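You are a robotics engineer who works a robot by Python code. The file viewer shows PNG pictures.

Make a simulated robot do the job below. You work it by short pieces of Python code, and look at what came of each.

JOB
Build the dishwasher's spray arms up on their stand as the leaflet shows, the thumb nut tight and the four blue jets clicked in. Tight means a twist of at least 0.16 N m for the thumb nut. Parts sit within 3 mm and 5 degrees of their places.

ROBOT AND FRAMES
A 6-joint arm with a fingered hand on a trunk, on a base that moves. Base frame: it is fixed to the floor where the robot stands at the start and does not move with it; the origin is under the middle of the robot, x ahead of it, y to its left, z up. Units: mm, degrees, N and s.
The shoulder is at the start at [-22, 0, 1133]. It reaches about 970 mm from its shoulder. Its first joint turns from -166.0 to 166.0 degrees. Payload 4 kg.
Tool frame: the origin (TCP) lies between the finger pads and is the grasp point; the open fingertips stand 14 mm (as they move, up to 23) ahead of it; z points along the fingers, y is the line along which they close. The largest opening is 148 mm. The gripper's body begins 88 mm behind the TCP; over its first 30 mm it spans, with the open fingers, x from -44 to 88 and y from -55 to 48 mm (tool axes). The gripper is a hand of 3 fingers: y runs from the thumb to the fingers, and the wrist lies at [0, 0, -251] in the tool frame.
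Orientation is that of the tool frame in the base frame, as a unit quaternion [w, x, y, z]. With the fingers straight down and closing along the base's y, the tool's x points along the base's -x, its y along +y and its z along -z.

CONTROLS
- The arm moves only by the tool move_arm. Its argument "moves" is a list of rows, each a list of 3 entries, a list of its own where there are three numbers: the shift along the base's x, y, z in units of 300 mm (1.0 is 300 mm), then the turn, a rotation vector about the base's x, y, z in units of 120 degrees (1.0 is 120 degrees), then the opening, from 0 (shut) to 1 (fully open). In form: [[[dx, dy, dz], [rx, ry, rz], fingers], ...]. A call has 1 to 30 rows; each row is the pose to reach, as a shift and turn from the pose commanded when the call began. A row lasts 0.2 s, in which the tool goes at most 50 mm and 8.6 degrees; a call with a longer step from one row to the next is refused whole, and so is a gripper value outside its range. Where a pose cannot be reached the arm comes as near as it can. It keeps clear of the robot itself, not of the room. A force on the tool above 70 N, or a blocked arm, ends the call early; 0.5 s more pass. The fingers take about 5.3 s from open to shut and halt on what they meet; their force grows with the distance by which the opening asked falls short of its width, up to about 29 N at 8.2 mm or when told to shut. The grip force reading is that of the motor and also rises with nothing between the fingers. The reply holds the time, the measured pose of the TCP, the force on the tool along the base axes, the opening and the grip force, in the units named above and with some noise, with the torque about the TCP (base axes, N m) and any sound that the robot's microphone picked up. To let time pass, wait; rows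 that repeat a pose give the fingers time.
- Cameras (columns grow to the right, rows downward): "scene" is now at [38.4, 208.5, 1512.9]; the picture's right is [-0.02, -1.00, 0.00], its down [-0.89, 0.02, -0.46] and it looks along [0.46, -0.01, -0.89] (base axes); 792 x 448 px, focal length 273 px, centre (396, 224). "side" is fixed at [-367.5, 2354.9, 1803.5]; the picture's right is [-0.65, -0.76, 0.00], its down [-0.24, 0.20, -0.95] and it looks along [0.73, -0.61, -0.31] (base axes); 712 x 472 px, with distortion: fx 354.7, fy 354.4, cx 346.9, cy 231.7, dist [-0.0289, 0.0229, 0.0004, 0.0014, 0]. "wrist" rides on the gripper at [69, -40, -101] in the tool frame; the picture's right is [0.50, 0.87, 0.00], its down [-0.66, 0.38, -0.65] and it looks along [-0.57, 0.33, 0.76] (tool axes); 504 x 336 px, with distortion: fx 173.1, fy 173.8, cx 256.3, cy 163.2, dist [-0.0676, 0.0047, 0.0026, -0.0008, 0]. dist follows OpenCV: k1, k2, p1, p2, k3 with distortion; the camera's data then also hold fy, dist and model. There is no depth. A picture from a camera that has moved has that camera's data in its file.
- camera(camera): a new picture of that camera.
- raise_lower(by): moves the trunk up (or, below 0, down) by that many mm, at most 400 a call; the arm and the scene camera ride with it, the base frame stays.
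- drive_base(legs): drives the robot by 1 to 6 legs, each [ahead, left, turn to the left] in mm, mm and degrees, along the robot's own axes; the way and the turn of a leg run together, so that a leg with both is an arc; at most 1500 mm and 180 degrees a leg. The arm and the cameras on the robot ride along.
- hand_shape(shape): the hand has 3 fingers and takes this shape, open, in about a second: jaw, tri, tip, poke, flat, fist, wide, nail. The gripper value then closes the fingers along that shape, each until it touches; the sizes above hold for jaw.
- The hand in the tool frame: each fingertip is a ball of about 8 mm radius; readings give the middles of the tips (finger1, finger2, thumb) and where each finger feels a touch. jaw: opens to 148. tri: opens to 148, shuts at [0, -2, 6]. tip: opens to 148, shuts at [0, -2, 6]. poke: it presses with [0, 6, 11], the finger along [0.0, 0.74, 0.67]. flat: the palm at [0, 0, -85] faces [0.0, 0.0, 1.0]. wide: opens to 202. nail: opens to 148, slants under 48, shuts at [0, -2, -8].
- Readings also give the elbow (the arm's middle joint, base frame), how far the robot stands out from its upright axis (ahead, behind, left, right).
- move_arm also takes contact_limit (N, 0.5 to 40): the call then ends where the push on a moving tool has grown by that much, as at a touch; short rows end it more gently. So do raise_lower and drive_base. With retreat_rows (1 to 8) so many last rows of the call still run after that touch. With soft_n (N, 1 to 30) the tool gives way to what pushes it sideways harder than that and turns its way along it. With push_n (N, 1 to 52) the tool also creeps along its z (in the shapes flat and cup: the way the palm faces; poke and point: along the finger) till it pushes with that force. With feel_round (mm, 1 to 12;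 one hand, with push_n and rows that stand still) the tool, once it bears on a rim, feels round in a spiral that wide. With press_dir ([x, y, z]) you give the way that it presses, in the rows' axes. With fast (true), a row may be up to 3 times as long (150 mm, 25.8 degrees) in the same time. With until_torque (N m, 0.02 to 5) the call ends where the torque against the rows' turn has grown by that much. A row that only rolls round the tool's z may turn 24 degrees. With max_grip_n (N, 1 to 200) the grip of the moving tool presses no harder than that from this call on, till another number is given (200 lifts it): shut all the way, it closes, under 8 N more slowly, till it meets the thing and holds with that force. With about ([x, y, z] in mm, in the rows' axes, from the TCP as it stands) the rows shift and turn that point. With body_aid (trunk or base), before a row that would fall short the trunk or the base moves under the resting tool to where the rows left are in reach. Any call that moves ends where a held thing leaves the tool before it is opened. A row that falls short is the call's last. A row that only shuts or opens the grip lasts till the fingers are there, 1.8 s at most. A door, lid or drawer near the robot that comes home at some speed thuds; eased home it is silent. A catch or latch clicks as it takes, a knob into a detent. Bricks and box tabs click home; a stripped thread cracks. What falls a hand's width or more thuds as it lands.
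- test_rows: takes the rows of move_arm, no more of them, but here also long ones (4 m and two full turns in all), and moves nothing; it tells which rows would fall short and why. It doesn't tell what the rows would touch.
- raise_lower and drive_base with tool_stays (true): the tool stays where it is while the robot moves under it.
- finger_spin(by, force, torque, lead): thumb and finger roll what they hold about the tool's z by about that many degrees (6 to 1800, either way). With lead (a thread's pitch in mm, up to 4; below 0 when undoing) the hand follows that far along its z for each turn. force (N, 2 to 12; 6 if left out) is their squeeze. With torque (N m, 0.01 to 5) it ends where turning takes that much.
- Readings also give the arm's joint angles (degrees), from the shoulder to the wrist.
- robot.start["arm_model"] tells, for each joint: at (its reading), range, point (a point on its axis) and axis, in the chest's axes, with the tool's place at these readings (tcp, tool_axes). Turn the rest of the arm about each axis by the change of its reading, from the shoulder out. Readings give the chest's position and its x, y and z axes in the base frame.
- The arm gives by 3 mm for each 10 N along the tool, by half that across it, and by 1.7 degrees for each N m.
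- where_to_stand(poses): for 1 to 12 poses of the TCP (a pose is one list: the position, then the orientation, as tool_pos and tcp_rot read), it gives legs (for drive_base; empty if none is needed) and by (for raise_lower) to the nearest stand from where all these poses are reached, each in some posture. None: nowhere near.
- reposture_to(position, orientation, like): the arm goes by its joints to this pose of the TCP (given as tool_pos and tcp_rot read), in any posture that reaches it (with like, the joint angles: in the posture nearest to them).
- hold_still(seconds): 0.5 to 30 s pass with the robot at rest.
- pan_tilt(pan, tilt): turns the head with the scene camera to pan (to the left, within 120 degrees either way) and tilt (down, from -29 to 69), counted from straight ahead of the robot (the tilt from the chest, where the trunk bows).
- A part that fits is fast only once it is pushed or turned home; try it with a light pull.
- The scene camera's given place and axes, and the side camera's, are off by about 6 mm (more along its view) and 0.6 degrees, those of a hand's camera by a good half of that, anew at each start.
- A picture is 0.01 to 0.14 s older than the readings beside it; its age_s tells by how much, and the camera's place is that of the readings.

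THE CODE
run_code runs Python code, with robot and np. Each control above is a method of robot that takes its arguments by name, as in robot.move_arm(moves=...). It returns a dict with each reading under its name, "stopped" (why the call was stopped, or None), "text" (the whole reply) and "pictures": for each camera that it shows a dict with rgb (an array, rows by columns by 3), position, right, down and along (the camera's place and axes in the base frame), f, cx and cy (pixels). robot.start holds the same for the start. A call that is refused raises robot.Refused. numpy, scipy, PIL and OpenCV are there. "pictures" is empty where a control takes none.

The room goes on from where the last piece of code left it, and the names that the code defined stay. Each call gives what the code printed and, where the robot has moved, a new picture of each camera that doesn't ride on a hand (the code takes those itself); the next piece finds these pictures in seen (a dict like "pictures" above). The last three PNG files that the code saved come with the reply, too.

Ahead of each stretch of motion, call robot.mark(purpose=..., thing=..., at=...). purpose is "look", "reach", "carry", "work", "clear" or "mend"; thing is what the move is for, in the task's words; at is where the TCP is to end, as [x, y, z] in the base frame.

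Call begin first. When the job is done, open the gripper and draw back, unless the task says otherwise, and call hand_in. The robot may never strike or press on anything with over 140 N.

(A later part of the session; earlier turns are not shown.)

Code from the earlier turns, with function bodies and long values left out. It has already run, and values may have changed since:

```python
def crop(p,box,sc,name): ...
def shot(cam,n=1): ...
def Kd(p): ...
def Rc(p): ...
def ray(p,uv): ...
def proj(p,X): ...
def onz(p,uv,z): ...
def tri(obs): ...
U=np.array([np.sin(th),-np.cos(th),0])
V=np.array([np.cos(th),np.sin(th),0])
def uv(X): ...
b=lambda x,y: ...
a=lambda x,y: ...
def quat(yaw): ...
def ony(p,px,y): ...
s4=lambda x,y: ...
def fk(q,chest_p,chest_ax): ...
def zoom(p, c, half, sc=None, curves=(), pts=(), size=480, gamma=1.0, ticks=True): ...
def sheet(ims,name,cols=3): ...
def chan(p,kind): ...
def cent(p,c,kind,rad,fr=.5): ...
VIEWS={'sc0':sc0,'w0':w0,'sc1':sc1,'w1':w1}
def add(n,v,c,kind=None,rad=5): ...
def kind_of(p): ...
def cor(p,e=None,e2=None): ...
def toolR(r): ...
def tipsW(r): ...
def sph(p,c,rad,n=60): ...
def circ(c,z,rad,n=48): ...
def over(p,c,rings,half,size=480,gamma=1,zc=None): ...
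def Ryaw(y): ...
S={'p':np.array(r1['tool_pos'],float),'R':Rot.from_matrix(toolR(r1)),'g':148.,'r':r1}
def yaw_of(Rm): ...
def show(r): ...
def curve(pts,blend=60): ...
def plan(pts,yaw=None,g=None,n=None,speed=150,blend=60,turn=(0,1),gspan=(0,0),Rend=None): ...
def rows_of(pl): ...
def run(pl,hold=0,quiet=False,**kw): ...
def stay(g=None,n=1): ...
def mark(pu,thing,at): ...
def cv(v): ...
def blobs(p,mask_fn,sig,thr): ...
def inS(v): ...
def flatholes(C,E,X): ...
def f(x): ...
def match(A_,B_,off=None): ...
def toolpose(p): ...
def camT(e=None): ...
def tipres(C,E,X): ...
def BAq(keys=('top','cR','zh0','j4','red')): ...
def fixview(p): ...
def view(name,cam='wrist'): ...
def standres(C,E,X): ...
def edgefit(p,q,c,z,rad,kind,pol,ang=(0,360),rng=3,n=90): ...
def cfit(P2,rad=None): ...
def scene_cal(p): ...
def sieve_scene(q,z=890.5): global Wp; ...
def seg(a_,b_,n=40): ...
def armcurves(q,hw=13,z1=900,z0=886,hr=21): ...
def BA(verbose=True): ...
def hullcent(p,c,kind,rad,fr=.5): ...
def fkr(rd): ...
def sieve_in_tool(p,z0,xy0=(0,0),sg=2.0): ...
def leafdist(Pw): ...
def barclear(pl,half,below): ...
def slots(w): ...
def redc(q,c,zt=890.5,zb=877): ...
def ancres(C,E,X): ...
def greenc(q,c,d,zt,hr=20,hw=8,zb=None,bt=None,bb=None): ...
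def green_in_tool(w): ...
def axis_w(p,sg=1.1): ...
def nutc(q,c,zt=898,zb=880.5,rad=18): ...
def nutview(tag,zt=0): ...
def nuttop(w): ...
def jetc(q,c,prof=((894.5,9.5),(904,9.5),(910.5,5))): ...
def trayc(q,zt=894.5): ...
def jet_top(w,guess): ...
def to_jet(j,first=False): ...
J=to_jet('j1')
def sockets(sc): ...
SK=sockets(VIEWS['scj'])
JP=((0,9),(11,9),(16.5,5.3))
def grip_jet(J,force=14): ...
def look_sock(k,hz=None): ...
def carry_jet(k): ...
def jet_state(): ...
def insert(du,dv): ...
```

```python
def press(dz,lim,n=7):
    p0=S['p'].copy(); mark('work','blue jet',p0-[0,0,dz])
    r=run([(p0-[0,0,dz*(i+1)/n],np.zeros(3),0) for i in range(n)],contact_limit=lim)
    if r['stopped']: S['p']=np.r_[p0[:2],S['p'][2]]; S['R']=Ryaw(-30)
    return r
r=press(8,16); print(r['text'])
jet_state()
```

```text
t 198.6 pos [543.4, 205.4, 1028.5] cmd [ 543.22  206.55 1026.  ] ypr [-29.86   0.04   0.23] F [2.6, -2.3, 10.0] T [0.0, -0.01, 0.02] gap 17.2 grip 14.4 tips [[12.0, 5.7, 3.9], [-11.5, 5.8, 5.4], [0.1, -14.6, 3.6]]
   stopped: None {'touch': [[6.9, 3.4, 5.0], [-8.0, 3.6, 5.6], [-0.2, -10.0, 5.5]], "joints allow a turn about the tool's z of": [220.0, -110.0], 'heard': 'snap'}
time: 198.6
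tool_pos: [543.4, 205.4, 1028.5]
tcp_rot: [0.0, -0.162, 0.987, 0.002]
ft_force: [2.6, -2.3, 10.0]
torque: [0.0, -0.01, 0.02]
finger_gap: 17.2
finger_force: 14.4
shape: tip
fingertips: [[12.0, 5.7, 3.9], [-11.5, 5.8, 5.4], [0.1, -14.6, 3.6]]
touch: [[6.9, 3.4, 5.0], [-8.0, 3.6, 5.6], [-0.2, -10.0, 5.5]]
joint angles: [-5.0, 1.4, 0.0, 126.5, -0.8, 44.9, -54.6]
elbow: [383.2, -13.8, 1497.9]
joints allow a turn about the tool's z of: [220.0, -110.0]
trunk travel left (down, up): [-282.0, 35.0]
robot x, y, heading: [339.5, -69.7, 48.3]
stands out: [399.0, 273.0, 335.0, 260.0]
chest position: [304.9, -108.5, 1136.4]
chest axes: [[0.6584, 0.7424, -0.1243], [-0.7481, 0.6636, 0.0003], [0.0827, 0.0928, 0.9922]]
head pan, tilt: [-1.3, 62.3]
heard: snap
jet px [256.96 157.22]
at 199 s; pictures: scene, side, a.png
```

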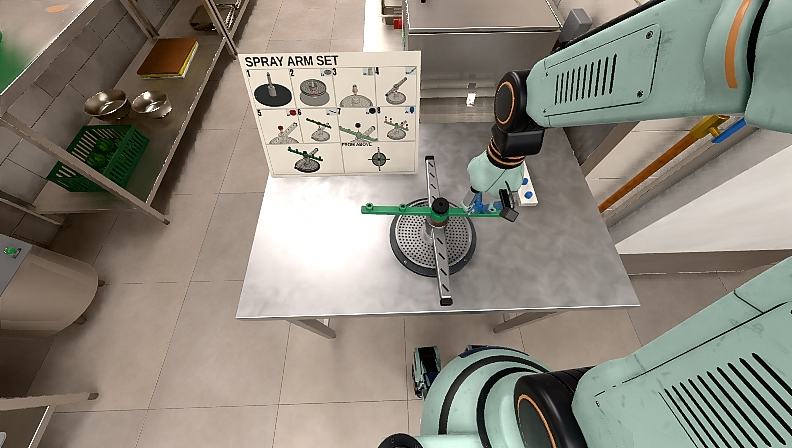

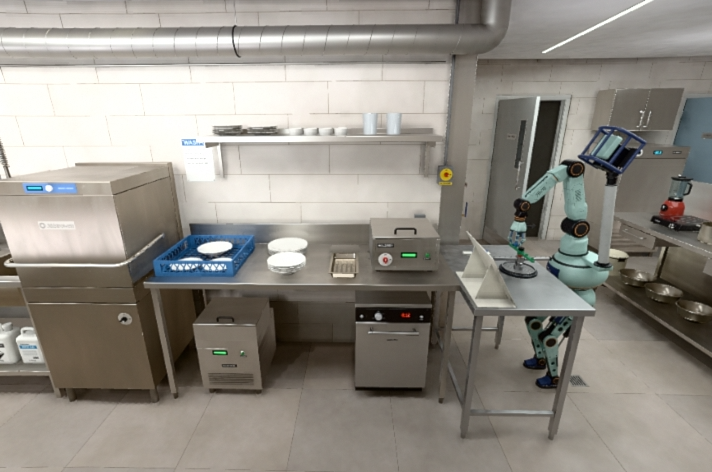

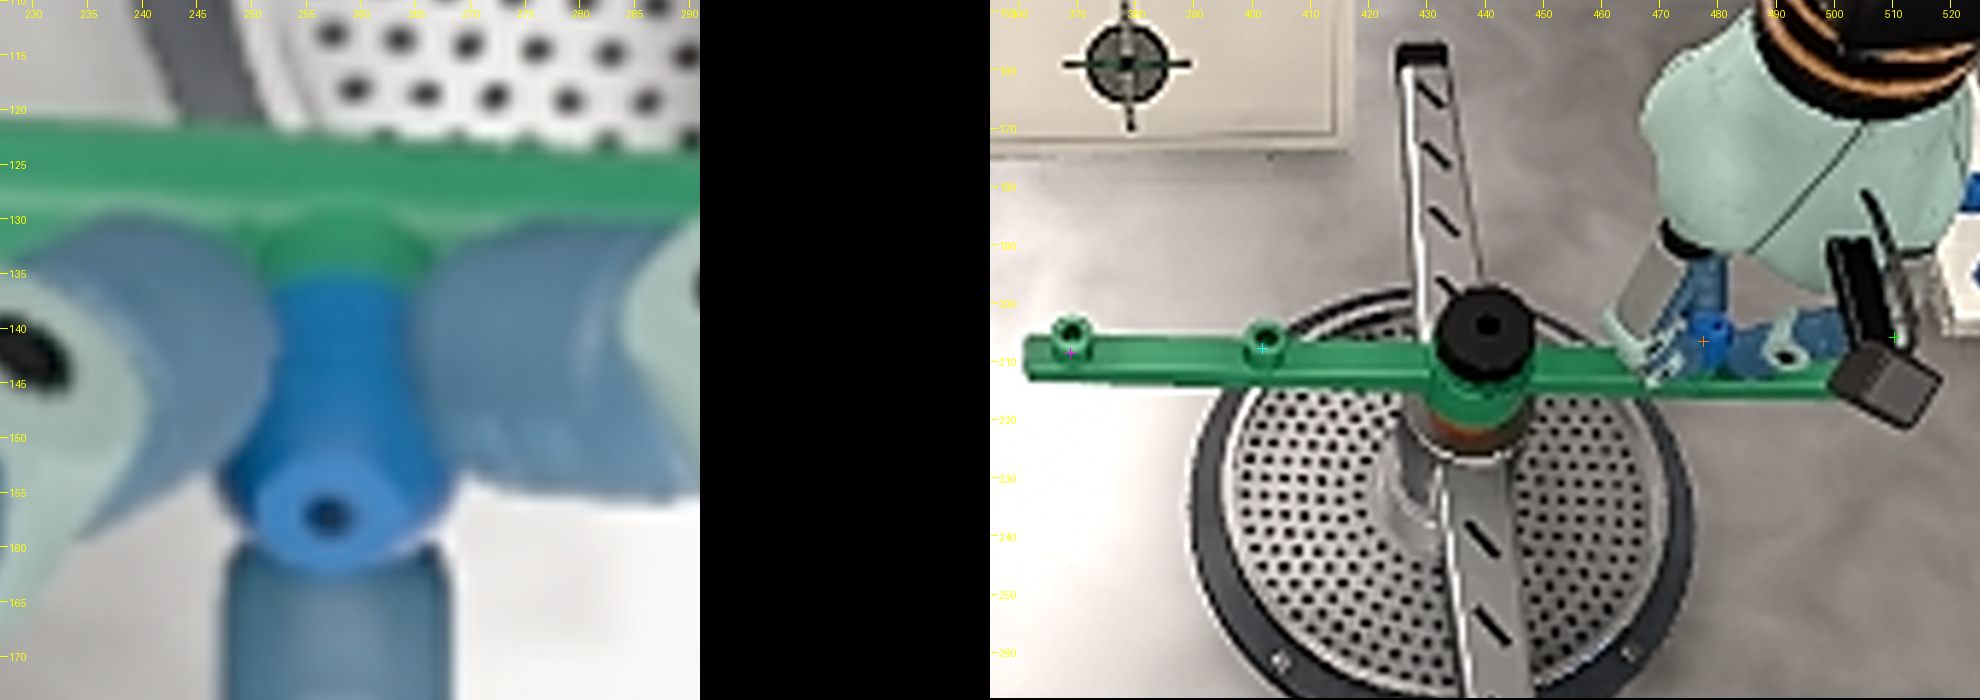

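```python
def pull(ztop,zn=1035):
    p0=S['p'].copy(); mark('work','blue jet',np.r_[p0[:2],ztop])
    run(plan([np.r_[p0[:2],zn]],n=3))
    n=int(np.ceil((ztop-zn)/1.3))
    r=run([(np.r_[p0[:2],zn+(ztop-zn)*(i+1)/n],np.zeros(3),0) for i in range(n)],hold=2,contact_limit=3.2)
    if r['stopped']: S['p']=np.r_[p0[:2],S['p'][2]]; S['R']=Ryaw(-30)
    jet_state(); return r
r=pull(1044)
```

```text
t 199.7 pos [543.9, 205.5, 1034.0] cmd [ 543.22  206.55 1035.  ] ypr [-29.86   0.02   0.11] F [-0.4, 0.5, -2.0] T [-0.03, -0.03, 0.01] gap 16.9 grip 14.0 tips [[11.5, 7.4, 5.6], [-12.6, 7.3, 5.0], [0.0, -13.8, 5.3]]
   stopped: None {'touch': [[6.7, 3.8, 5.2], [-7.3, 4.5, 5.0], [-0.2, -8.3, 5.0]], "joints allow a turn about the tool's z of": [220.0, -110.0]}
t 201.2 pos [543.0, 206.0, 1037.4] cmd [ 543.   206.  1037.4] ypr [-29.86   0.02   0.11] F [-2.1, 1.0, -1.7] T [-0.01, -0.02, -0.07] gap 16.6 grip 13.9 tips [[11.5, 7.4, 5.6], [-11.3, 8.6, 5.0], [0.0, -13.8, 5.3]]
   stopped: stopped in row 5: the force on the tool changed by as much as was asked; the commanded pose now lies on the row's line, as far along as the tool got {'touch': [[7.8, 5.4, 5.7], [-8.2, 5.0, 4.3], [0.2, -7.9, 4.7]], "joints allow a turn about the tool's z of": [220.0, -110.0], 'stopped in row 5': "the force on the tool changed by as much as was asked; the commanded pose now lies on the row's line, as far along as the tool got"}
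jet px [259.83 156.78]
at 201 s; pictures: scene, side, a.png
```

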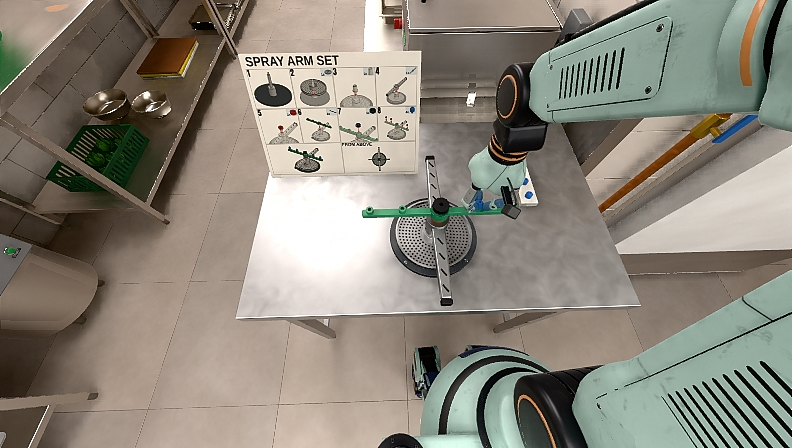

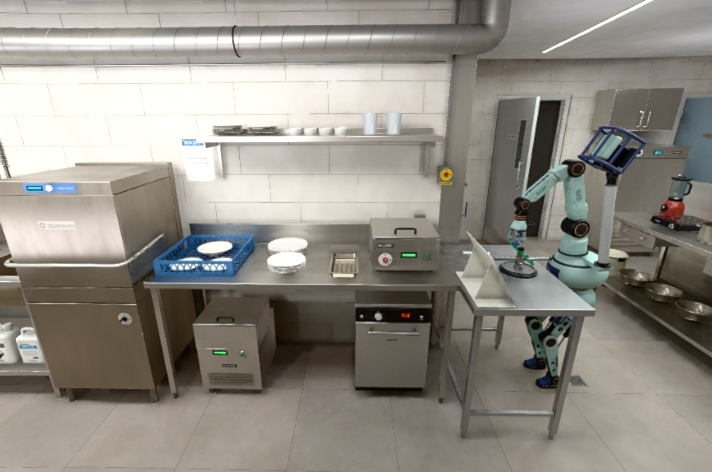

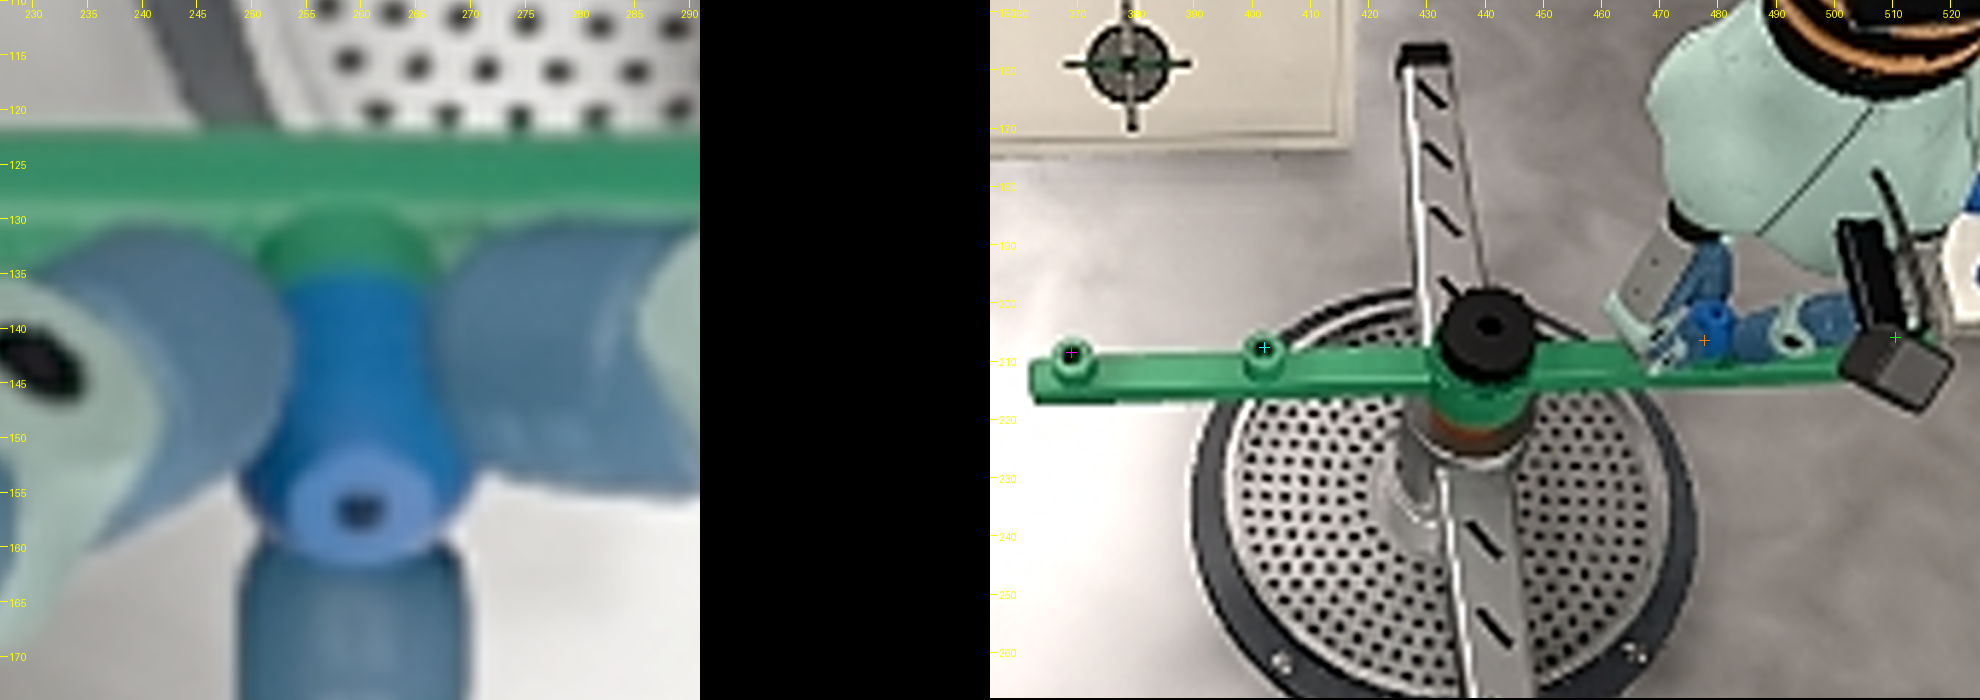

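```python
def release():
    mark('clear','blue jet',S['p']+[0,0,35]); r=run(stay(30)); w=view('wr'); print('jet px after release',cent(w,(259.2,155),'darkG',4))
release()
J=to_jet('j2')
def socks(sc,ks):
    qs=scene_cal(sc)
    for k in ks: SK[k]=onz(qs,cent(sc,proj(qs,SK[k]),'darkG',3),1020); print(k,uv(SK[k]))
socks(VIEWS['scj'],(0,1,3))
```

```text
t 202.4 pos [543.4, 205.5, 1037.9] cmd [ 543.22  206.55 1037.4 ] ypr [-29.86   0.02   0.11] F [0.5, 0.8, -0.2] T [0.01, 0.02, 0.0] gap 31.2 grip 0.2 tips [[19.4, 10.6, 6.7], [-19.6, 12.3, 5.9], [-0.2, -23.4, 5.8]]
   stopped: None {'mean force': [-0.63, 0.77, -0.54], "joints allow a turn about the tool's z of": [220.0, -110.0]}
jet px after release [259.3 153.4]
t 205.2 pos [812.1, 226.4, 934.5] cmd [812.35 227.48 934.  ] ypr [-29.86   0.23  -0.04] F [-0.2, 0.0, 0.3] T [0.02, -0.01, 0.02] gap 31.1 grip 0.1 tips [[19.4, 10.6, 6.7], [-19.6, 12.3, 5.9], [-0.2, -23.4, 5.8]]
   stopped: None {"joints allow a turn about the tool's z of": [250.0, -90.0]}
jet [812.73 227.93 901.9 ] expected [812.35 227.48 902.  ]
0 [  40.94  518.67 1020.  ]
1 [ 110.89  517.52 1020.  ]
3 [ 340.71  512.53 1020.  ]
at 205 s; pictures: scene, side, a.png
```

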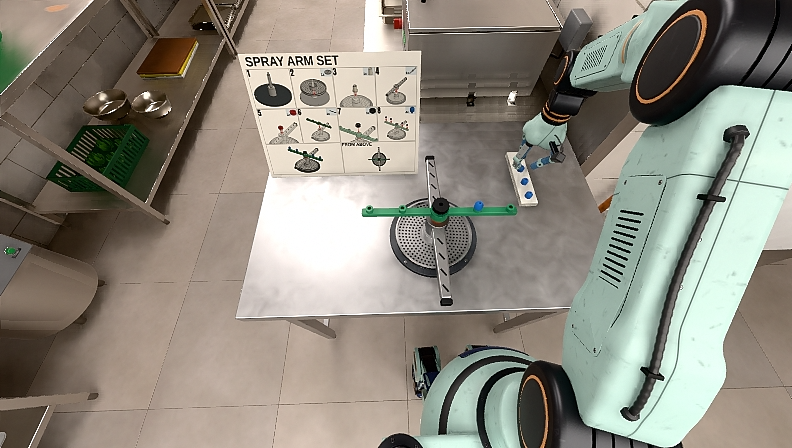

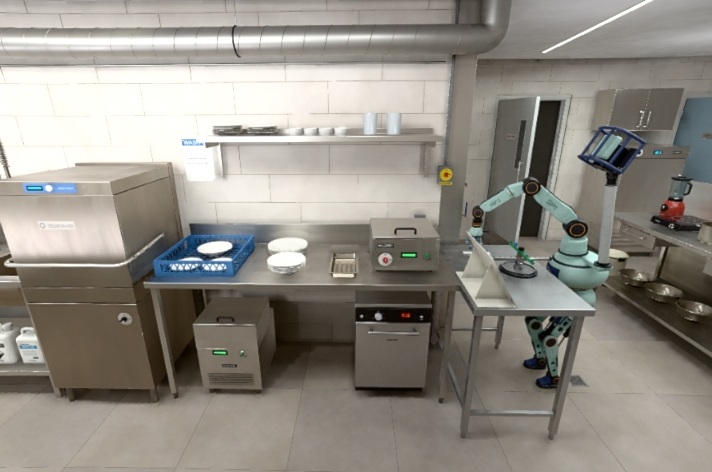

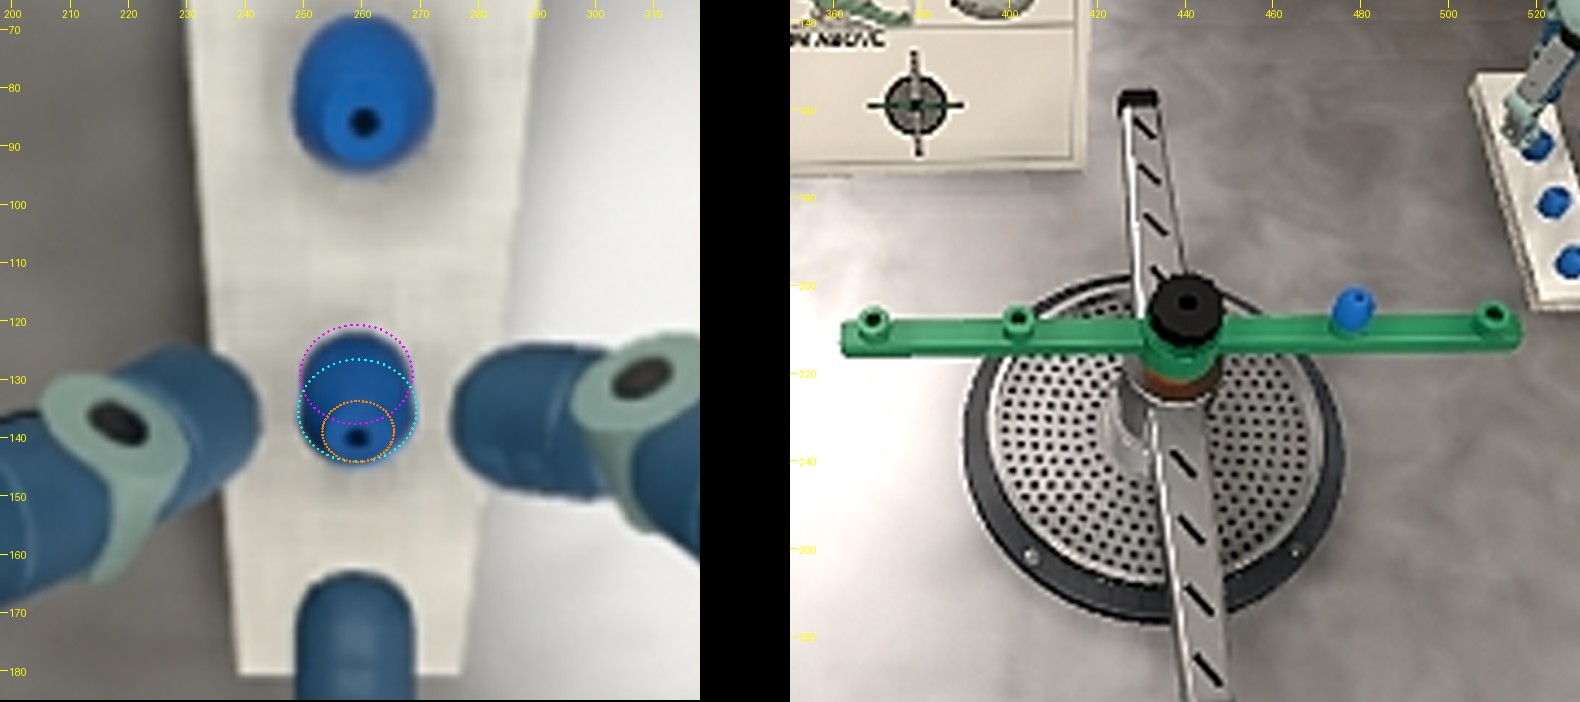

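```python
def grip_jet(J,force=14):
    r=S['r']; w=VIEWS['wj']; q=cor(w); T_=onz(q,cent(w,proj(q,np.r_[J[:2],911]),'darkG',3.5),911); print('top',T_)
    goal=S['p']+(np.r_[T_[:2],907.5]-toolR(r)@[0,.3,0]-r['tool_pos'])
    mark('reach','blue jet',goal+[0,0,2])
    r=run(plan([goal],n=7),contact_limit=2.8)
    if r['stopped']: S['p']=np.r_[goal[:2],S['p'][2]]; S['R']=Ryaw(-30)
    w=view('wk'); c=cent(w,proj(cor(w),T_),'darkG',4); chk=toolR(r).T@(onz(cor(w),c,911)-r['tool_pos']); print('chk',chk,c)
    ok=np.linalg.norm(chk[:2]-[0,.3])<3.5 and r['tool_pos'][2]<912
    if ok: r=run(stay(0,2),max_grip_n=force)
    w2_=view('wl'); c2=cent(w2_,c,'darkG',4); print(c2)
    sheet([zoom(x,(259,150),40,size=600,curves=jetc(cor(x),T_,[(894.5+z,r_) for z,r_ in JP])) for x in (w,w2_)],'b.png')
    return ok and 13<r['finger_gap']<19 and np.linalg.norm(c2-[259.2,156.3])<3
if grip_jet(J): cw=carry_jet(1)
```

```text
top [813.5  228.56 911.  ]
t 207.4 pos [812.5, 229.3, 909.8] cmd [812.5 229.3 909.8] ypr [-29.86   0.11  -0.02] F [0.0, 0.2, 2.4] T [0.06, -0.06, 0.0] gap 30.8 grip 0.2 tips [[19.4, 10.6, 6.7], [-19.0, 12.1, 6.0], [-0.1, -23.1, 5.0]]
   stopped: stopped in row 7: the force on the tool changed by as much as was asked; the commanded pose now lies on the row's line, as far along as the tool got {'touch': [None, [-19.1, 10.2, 15.2], None], "joints allow a turn about the tool's z of": [250.0, -90.0], 'stopped in row 7': "the force on the tool changed by as much as was asked; the commanded pose now lies on the row's line, as far along as the tool got"}
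chk [ 0.14 -0.89 -1.2 ] [258.36 154.77]
t 208.9 pos [812.0, 228.1, 909.8] cmd [813.85 229.35 909.8 ] ypr [-29.86   0.11  -0.02] F [0.8, 0.0, -1.3] T [-0.01, 0.0, -0.02] gap 16.8 grip 13.9 tips [[12.9, 7.5, 5.1], [-12.0, 7.2, 5.2], [0.5, -14.2, 4.8]]
   stopped: None {'mean force': [0.26, 0.23, 1.19], 'touch': [[8.3, 4.3, 5.2], [-7.0, 5.0, 5.0], [-0.1, -8.5, 4.6]], "joints allow a turn about the tool's z of": [250.0, -90.0]}
[258.96 155.76]
t 213.0 pos [424.8, 311.9, 1058.2] cmd [ 425.8  314.3 1058. ] ypr [-29.86   0.11  -0.02] F [-0.6, 0.6, -0.2] T [0.0, 0.03, -0.02] gap 16.8 grip 13.5 tips [[12.9, 7.5, 5.1], [-12.0, 7.2, 5.2], [0.5, -14.2, 4.8]]
   stopped: None {'touch': [[7.9, 5.2, 4.6], [-7.3, 4.7, 5.6], [0.2, -8.6, 4.6]], "joints allow a turn about the tool's z of": [200.0, -140.0]}
jet px [258.9  155.78] tool [-0.15 -0.26 -1.7 ] uv [ 111.79  515.09 1059.9 ]
at 213 s; pictures: scene, side, b.png, a.png
```

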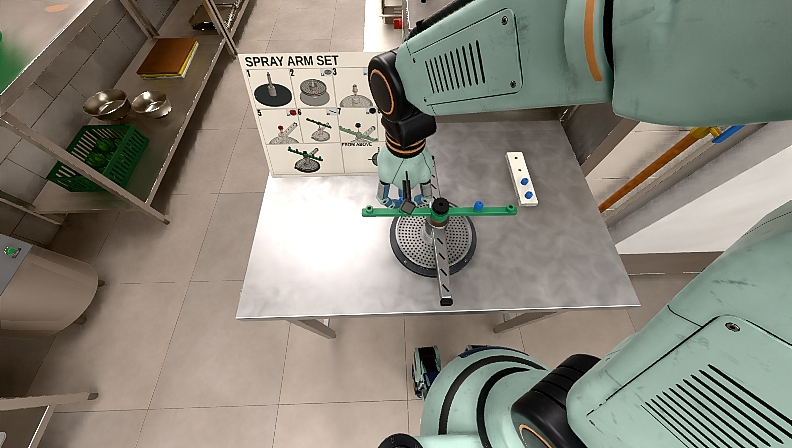

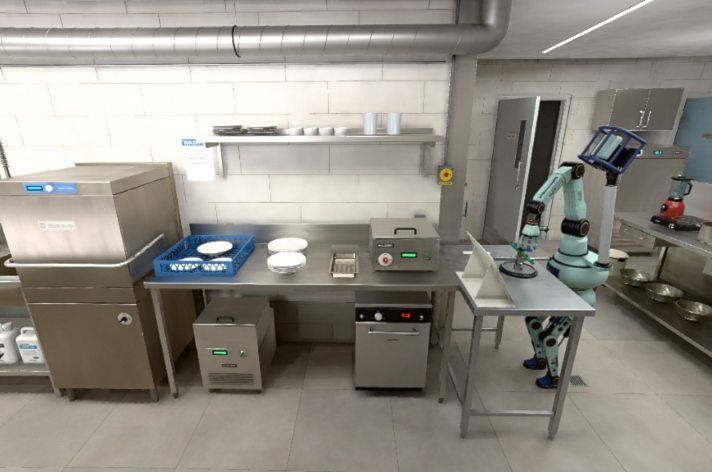

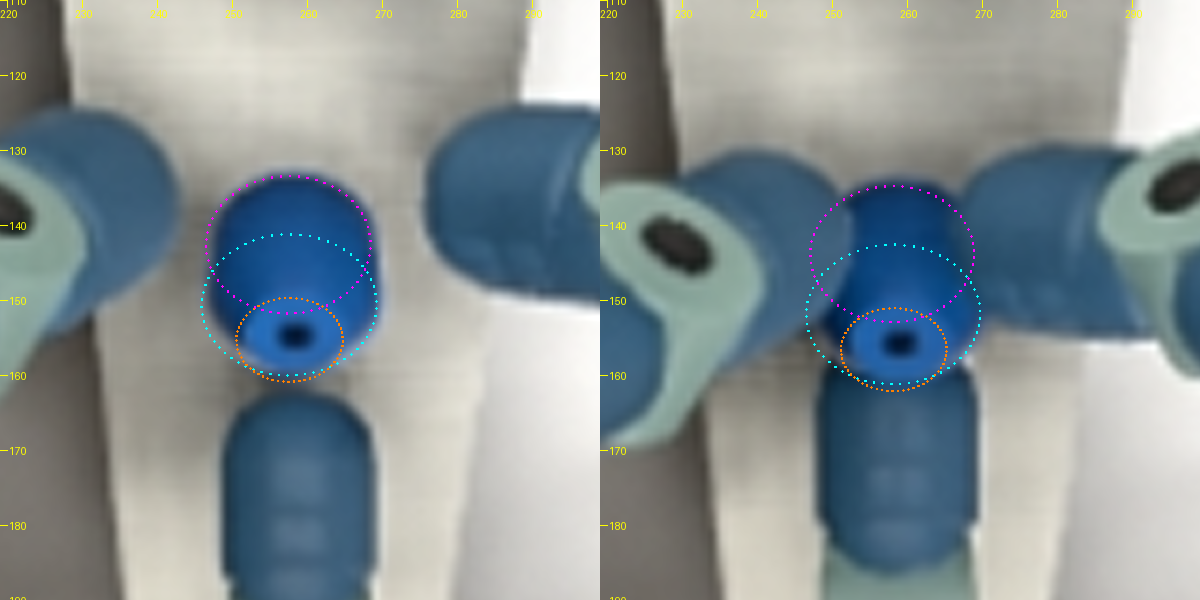

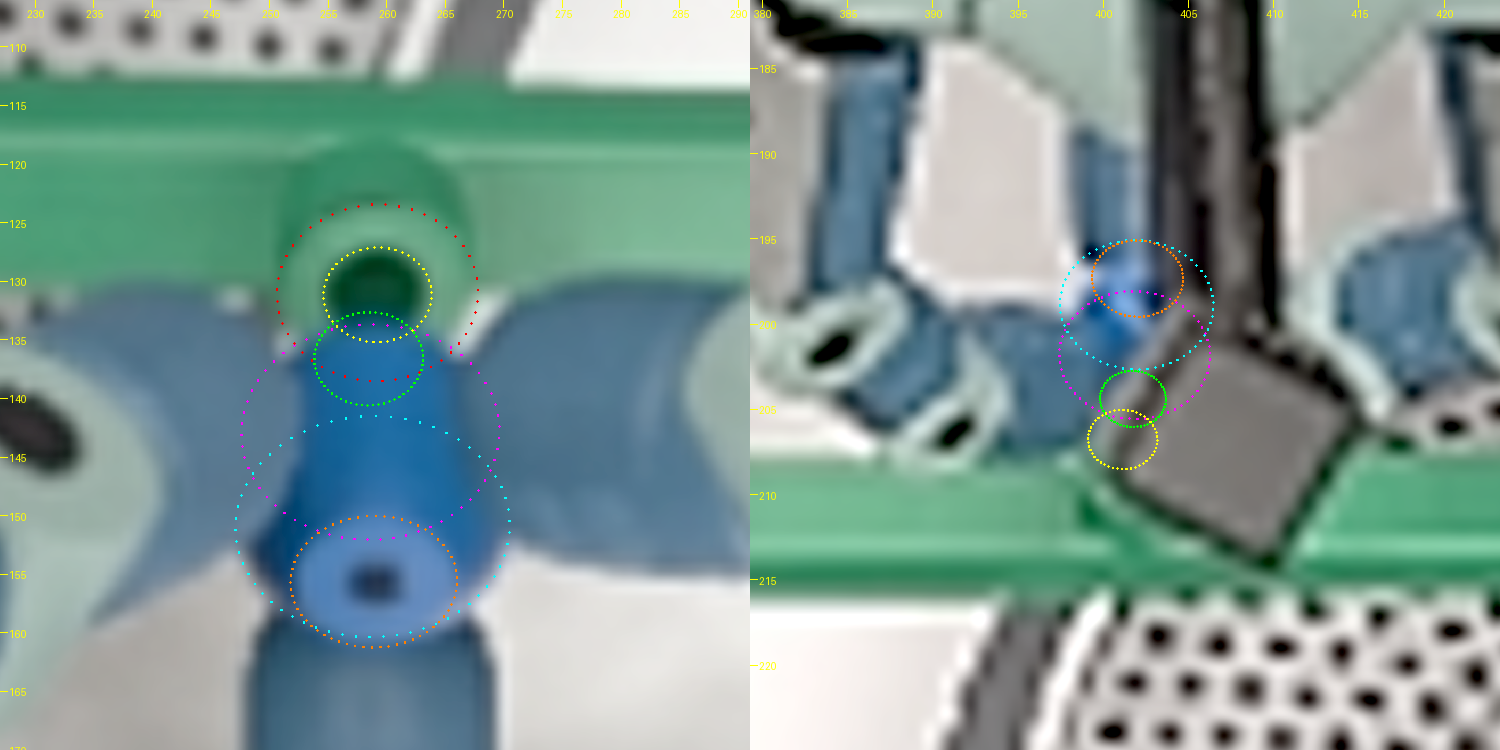

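```python
hs=onz(cor(VIEWS['wm']),(259.0,130.7),1020); d_=uv(hs)-uv(cw); print(d_)
insert(d_[0],d_[1]-.1)
if S['r']['tool_pos'][2]<1037.5:
    r=press(8,16); jet_state()
```

```text
[ -0.69   1.89 -39.9 ]
t 215.3 pos [425.8, 314.5, 1032.3] cmd [ 426.47  316.09 1034.  ] ypr [-29.86   0.11  -0.02] F [-0.2, -0.7, 0.8] T [0.03, -0.01, -0.04] gap 16.8 grip 13.5 tips [[12.9, 7.5, 5.1], [-12.0, 7.2, 5.2], [0.5, -14.2, 4.8]]
   stopped: None {'touch': [[7.9, 5.1, 4.4], [-6.4, 4.1, 5.3], [-1.0, -9.4, 5.0]], "joints allow a turn about the tool's z of": [200.0, -140.0]}
jet px [258.97 155.84]
t 217.0 pos [425.6, 314.0, 1027.9] cmd [ 426.47  316.09 1026.  ] ypr [-29.86   0.13   0.09] F [-2.4, 2.1, 10.5] T [0.01, 0.01, 0.0] gap 17.4 grip 13.8 tips [[13.0, 7.8, 5.8], [-11.4, 6.9, 5.5], [-0.1, -14.6, 4.0]]
   stopped: None {'touch': [[8.5, 6.7, 4.5], [-7.0, 4.9, 4.0], [-0.6, -9.0, 4.6]], "joints allow a turn about the tool's z of": [200.0, -140.0], 'heard': 'snap'}
jet px [260.19 156.79]
at 217 s; pictures: scene, side, a.png
```

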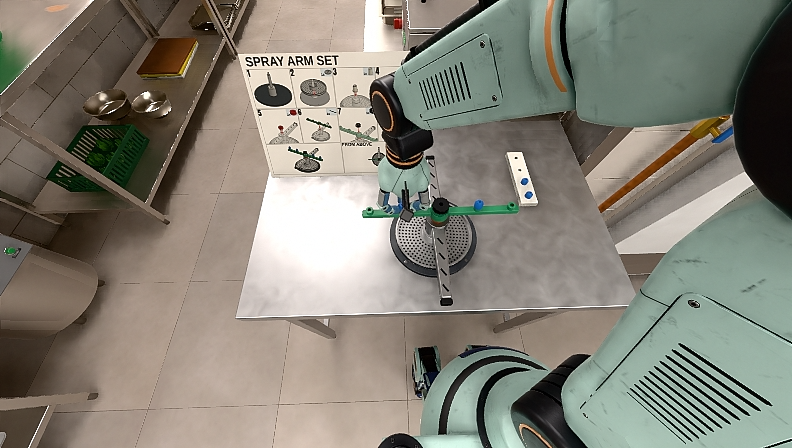

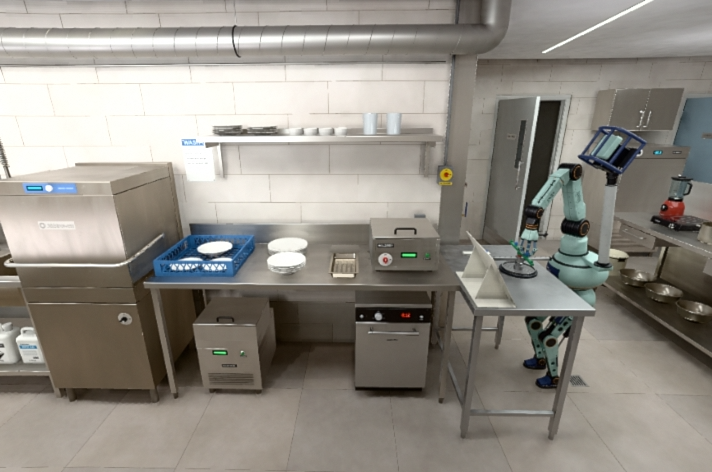

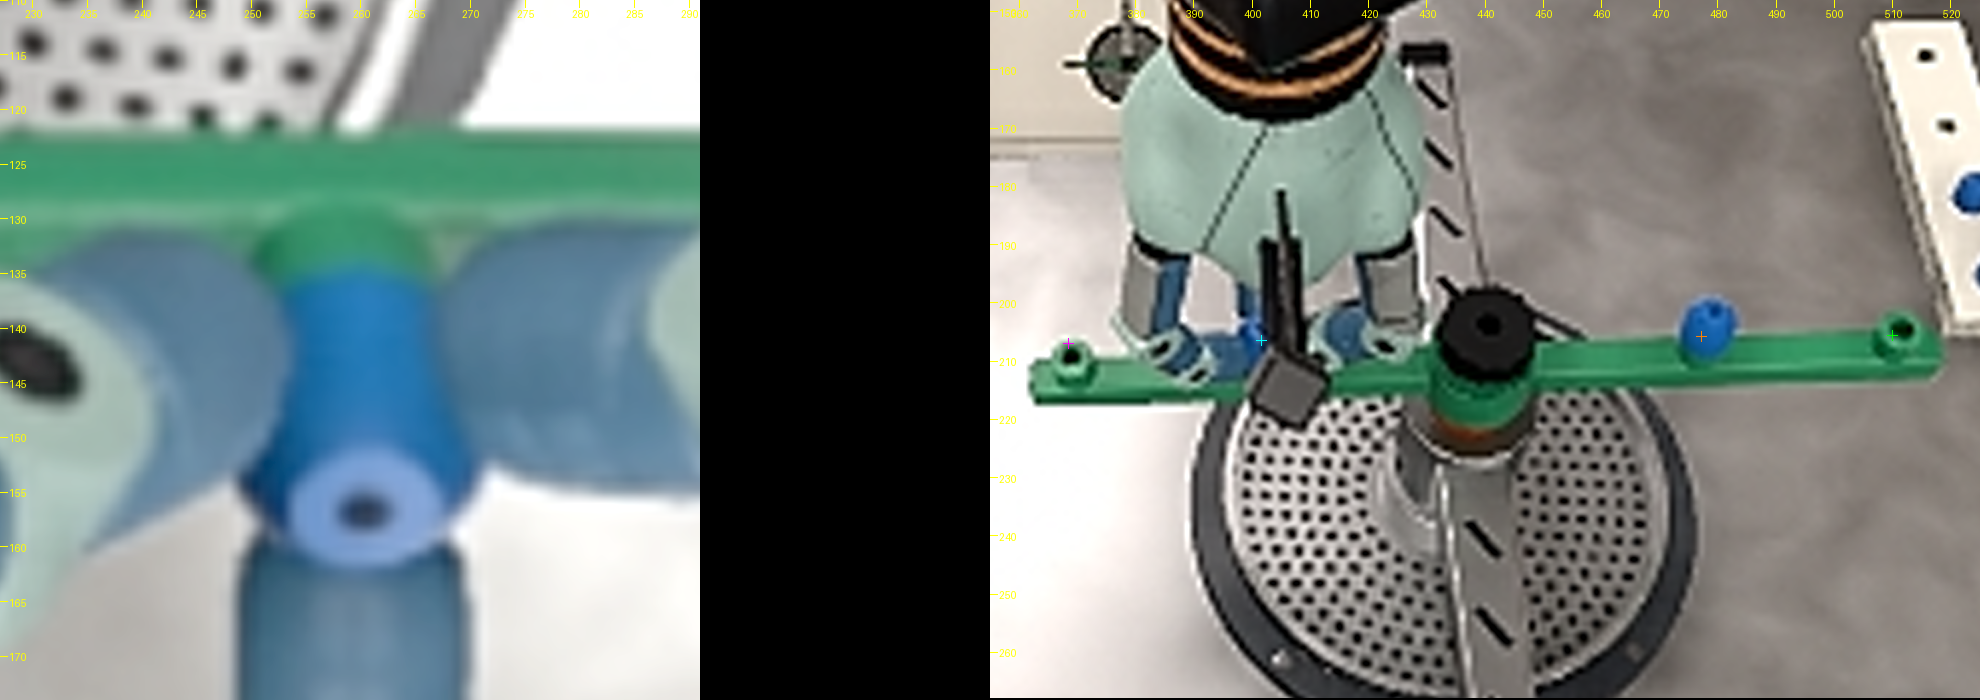

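```python
r=pull(1044)
import shutil; shutil.copy('a.png','b.png')
if r['stopped'] and 'heard' not in r and r['tool_pos'][2]<1041:
    release(); J=to_jet('j3'); socks(VIEWS['scj'],(0,3))
```

```text
t 217.9 pos [426.8, 314.8, 1035.5] cmd [ 426.47  316.09 1035.  ] ypr [-29.86   0.11  -0.02] F [-0.2, -1.0, -1.2] T [0.01, 0.02, 0.01] gap 17.2 grip 14.2 tips [[13.3, 6.9, 5.1], [-12.4, 6.7, 5.1], [0.4, -13.8, 5.3]]
   stopped: None {'touch': [[8.3, 4.9, 5.4], [-7.5, 4.0, 5.5], [0.1, -9.3, 4.9]], "joints allow a turn about the tool's z of": [200.0, -140.0]}
t 219.4 pos [428.8, 313.5, 1039.0] cmd [ 428.8  313.5 1039. ] ypr [-29.86   0.23  -0.04] F [0.3, -0.5, -2.0] T [-0.02, 0.01, -0.01] gap 16.7 grip 14.0 tips [[12.1, 6.7, 4.7], [-12.0, 5.6, 5.4], [0.2, -14.7, 5.6]]
   stopped: stopped in row 5: the force on the tool changed by as much as was asked; the commanded pose now lies on the row's line, as far along as the tool got {'touch': [[8.7, 4.9, 5.5], [-6.9, 3.7, 4.9], [0.1, -11.1, 5.5]], "joints allow a turn about the tool's z of": [200.0, -140.0], 'stopped in row 5': "the force on the tool changed by as much as was asked; the commanded pose now lies on the row's line, as far along as the tool got"}
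jet px [257.99 155.68]
t 220.5 pos [425.2, 314.5, 1038.0] cmd [ 426.47  316.09 1039.  ] ypr [-29.86   0.11  -0.02] F [0.0, 0.5, 0.4] T [0.0, -0.02, 0.02] gap 31.0 grip 0.1 tips [[18.5, 11.0, 4.3], [-20.2, 11.1, 4.9], [0.4, -23.3, 6.2]]
   stopped: None {'mean force': [0.58, -0.29, -0.32], "joints allow a turn about the tool's z of": [200.0, -140.0]}
jet px after release [258.56 152.57]
t 223.8 pos [782.8, 193.5, 934.2] cmd [782.43 193.71 934.  ] ypr [-29.86   0.23  -0.04] F [-0.8, -0.1, -0.5] T [0.01, 0.04, 0.0] gap 30.4 grip 0.1 tips [[19.1, 11.3, 6.2], [-20.6, 11.7, 6.4], [0.4, -23.3, 6.2]]
   stopped: None {"joints allow a turn about the tool's z of": [250.0, -90.0]}
jet [783.65 195.04 901.9 ] expected [782.43 193.71 901.83]
0 [  40.94  519.04 1020.  ]
3 [ 340.86  511.88 1020.  ]
at 224 s; pictures: scene, side, b.png, a.png
```

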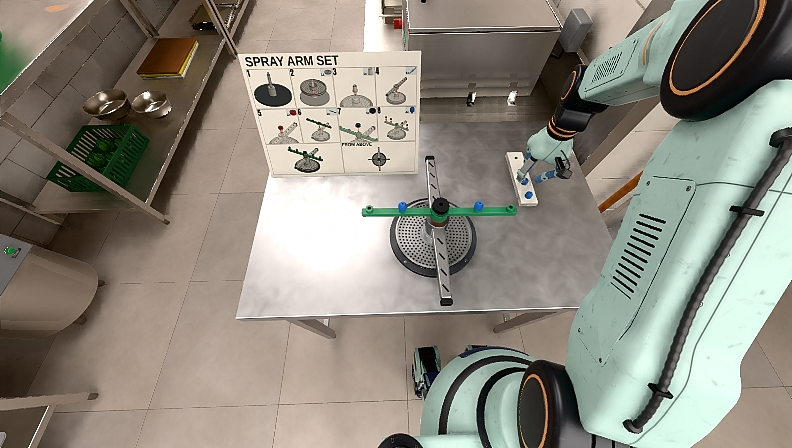

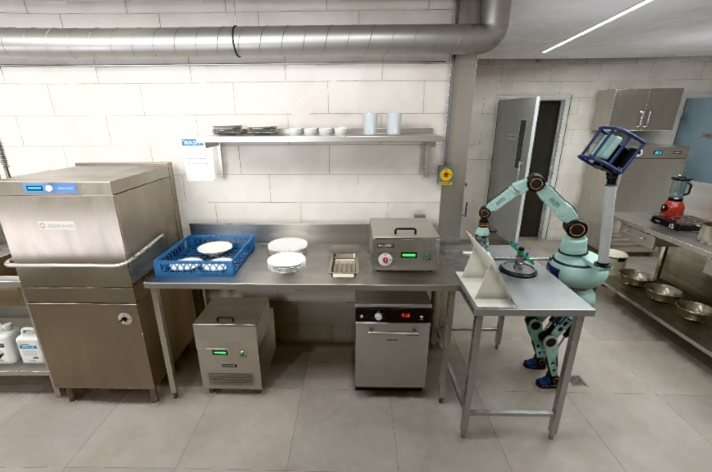

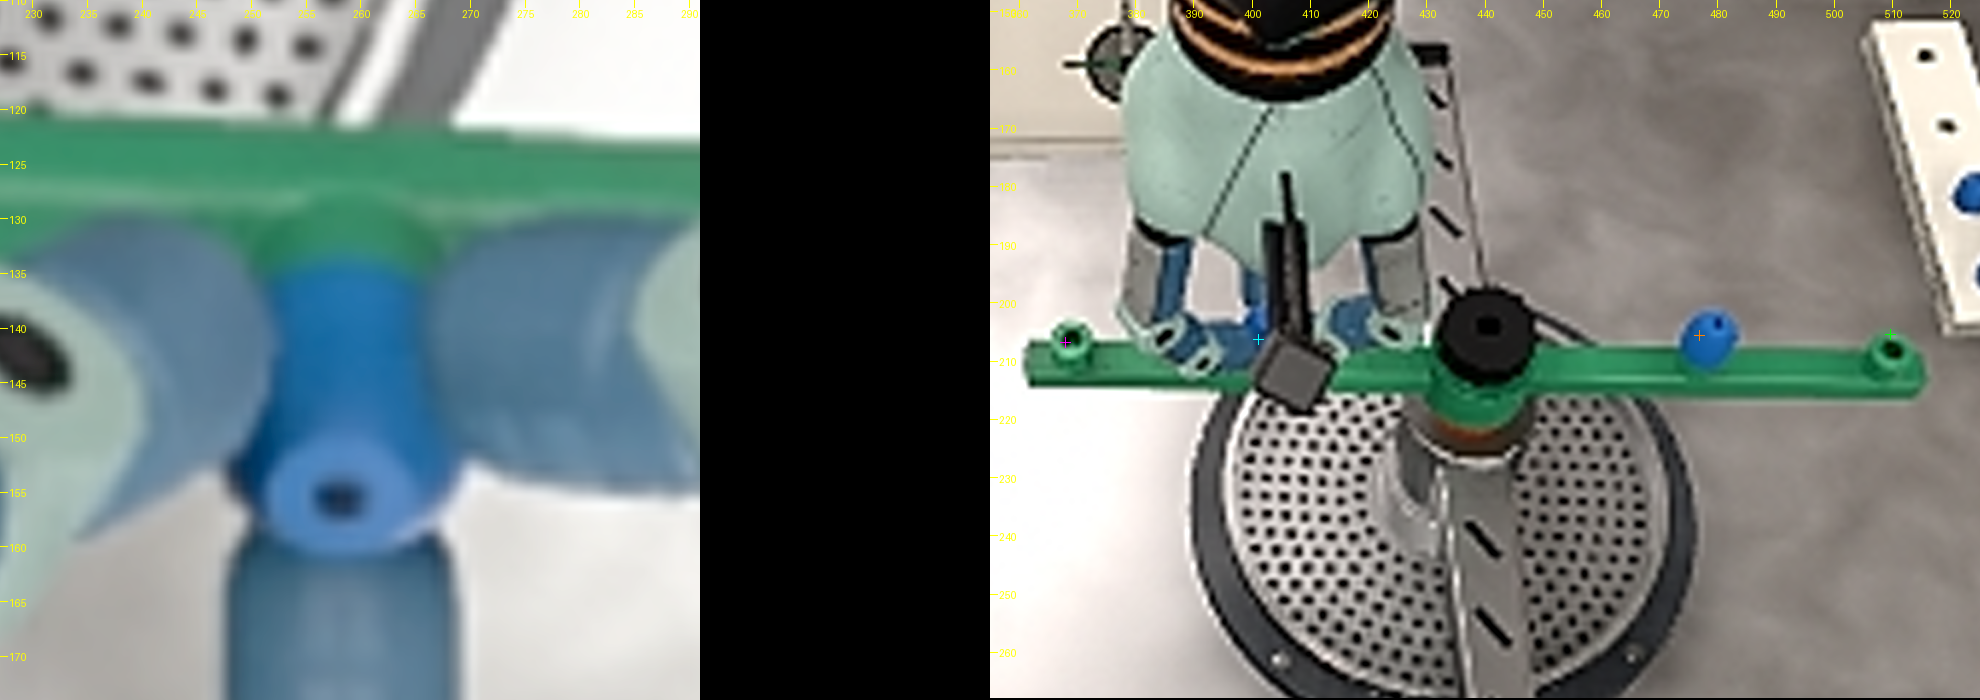

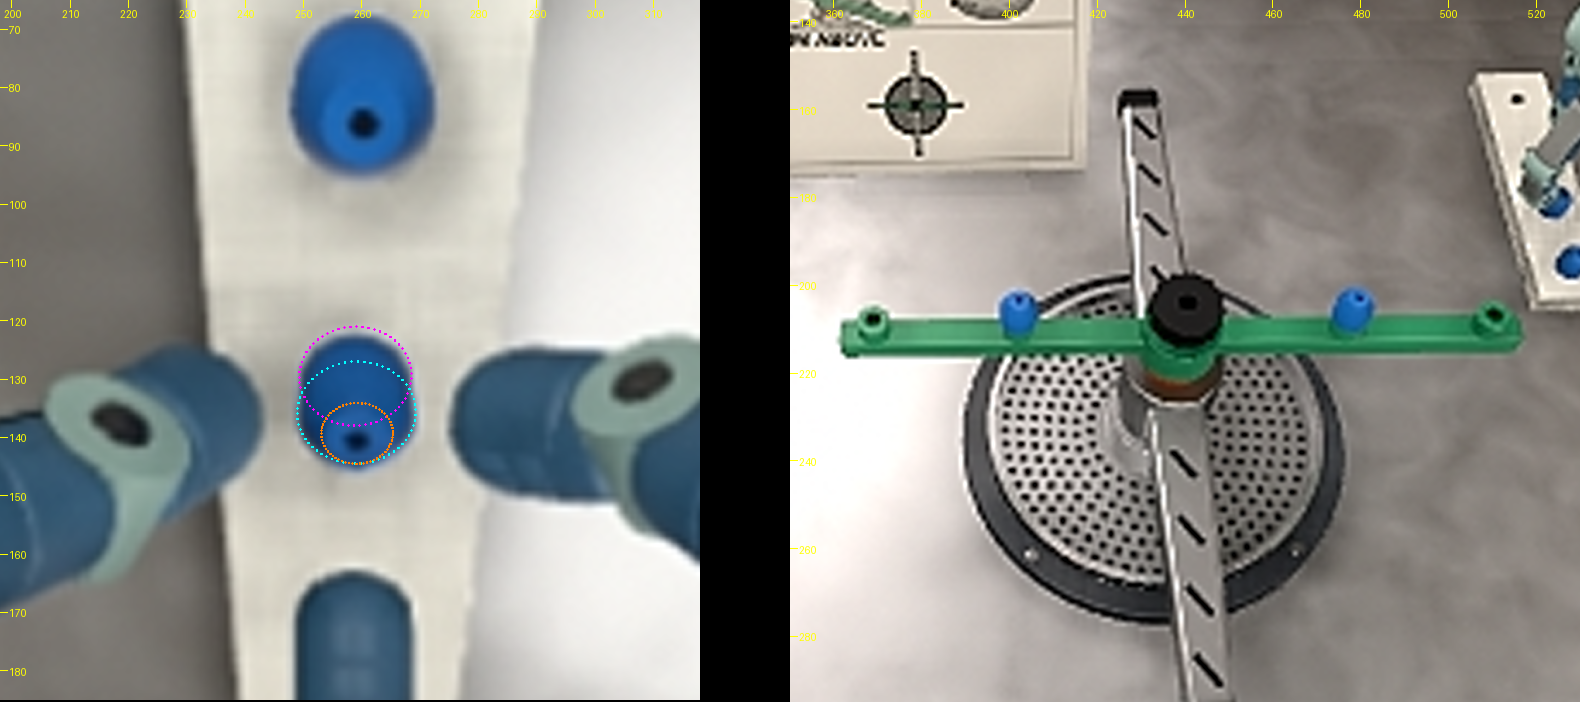

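```python
if grip_jet(J): cw=carry_jet(0)
```

```text
top [784.52 195.92 911.  ]
t 225.9 pos [784.3, 194.6, 910.1] cmd [784.3 194.6 910.1] ypr [-29.86   0.11  -0.02] F [0.4, -0.4, 0.4] T [0.01, -0.04, -0.01] gap 30.4 grip 0.1 tips [[19.1, 11.3, 6.2], [-20.6, 11.7, 6.4], [0.4, -23.3, 6.2]]
   stopped: stopped in row 7: the force on the tool changed by as much as was asked; the commanded pose now lies on the row's line, as far along as the tool got {'touch': [None, [-19.1, 10.2, 15.1], None], "joints allow a turn about the tool's z of": [250.0, -90.0], 'stopped in row 7': "the force on the tool changed by as much as was asked; the commanded pose now lies on the row's line, as far along as the tool got"}
chk [ 0.2   0.29 -0.9 ] [259.76 155.09]
t 227.4 pos [784.3, 194.6, 909.9] cmd [784.24 195.84 910.1 ] ypr [-29.86   0.11  -0.02] F [0.3, 0.3, -0.2] T [0.01, 0.03, 0.02] gap 15.9 grip 14.4 tips [[13.3, 8.0, 4.7], [-11.7, 6.8, 5.2], [-0.4, -12.8, 5.3]]
   stopped: None {'mean force': [0.23, -0.09, 0.79], 'touch': [[7.5, 5.0, 5.4], [-8.5, 4.1, 5.2], [-0.1, -7.7, 4.8]], "joints allow a turn about the tool's z of": [250.0, -90.0]}
[260.69 157.02]
t 231.9 pos [373.9, 358.3, 1056.0] cmd [ 374.6   360.03 1058.  ] ypr [-29.86   0.09  -0.13] F [0.6, -0.6, -0.2] T [0.03, -0.02, 0.0] gap 15.9 grip 14.3 tips [[13.1, 7.2, 4.7], [-11.7, 6.8, 5.2], [-0.4, -12.8, 5.3]]
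   stopped: None {'touch': [[8.0, 5.6, 5.1], [-7.7, 5.0, 4.2], [0.4, -8.5, 5.2]], "joints allow a turn about the tool's z of": [190.0, -150.0]}
jet px [260.84 156.98] tool [-0.4   1.59 -1.7 ] uv [  41.44  517.25 1057.7 ]
at 232 s; pictures: scene, side, b.png, a.png
```

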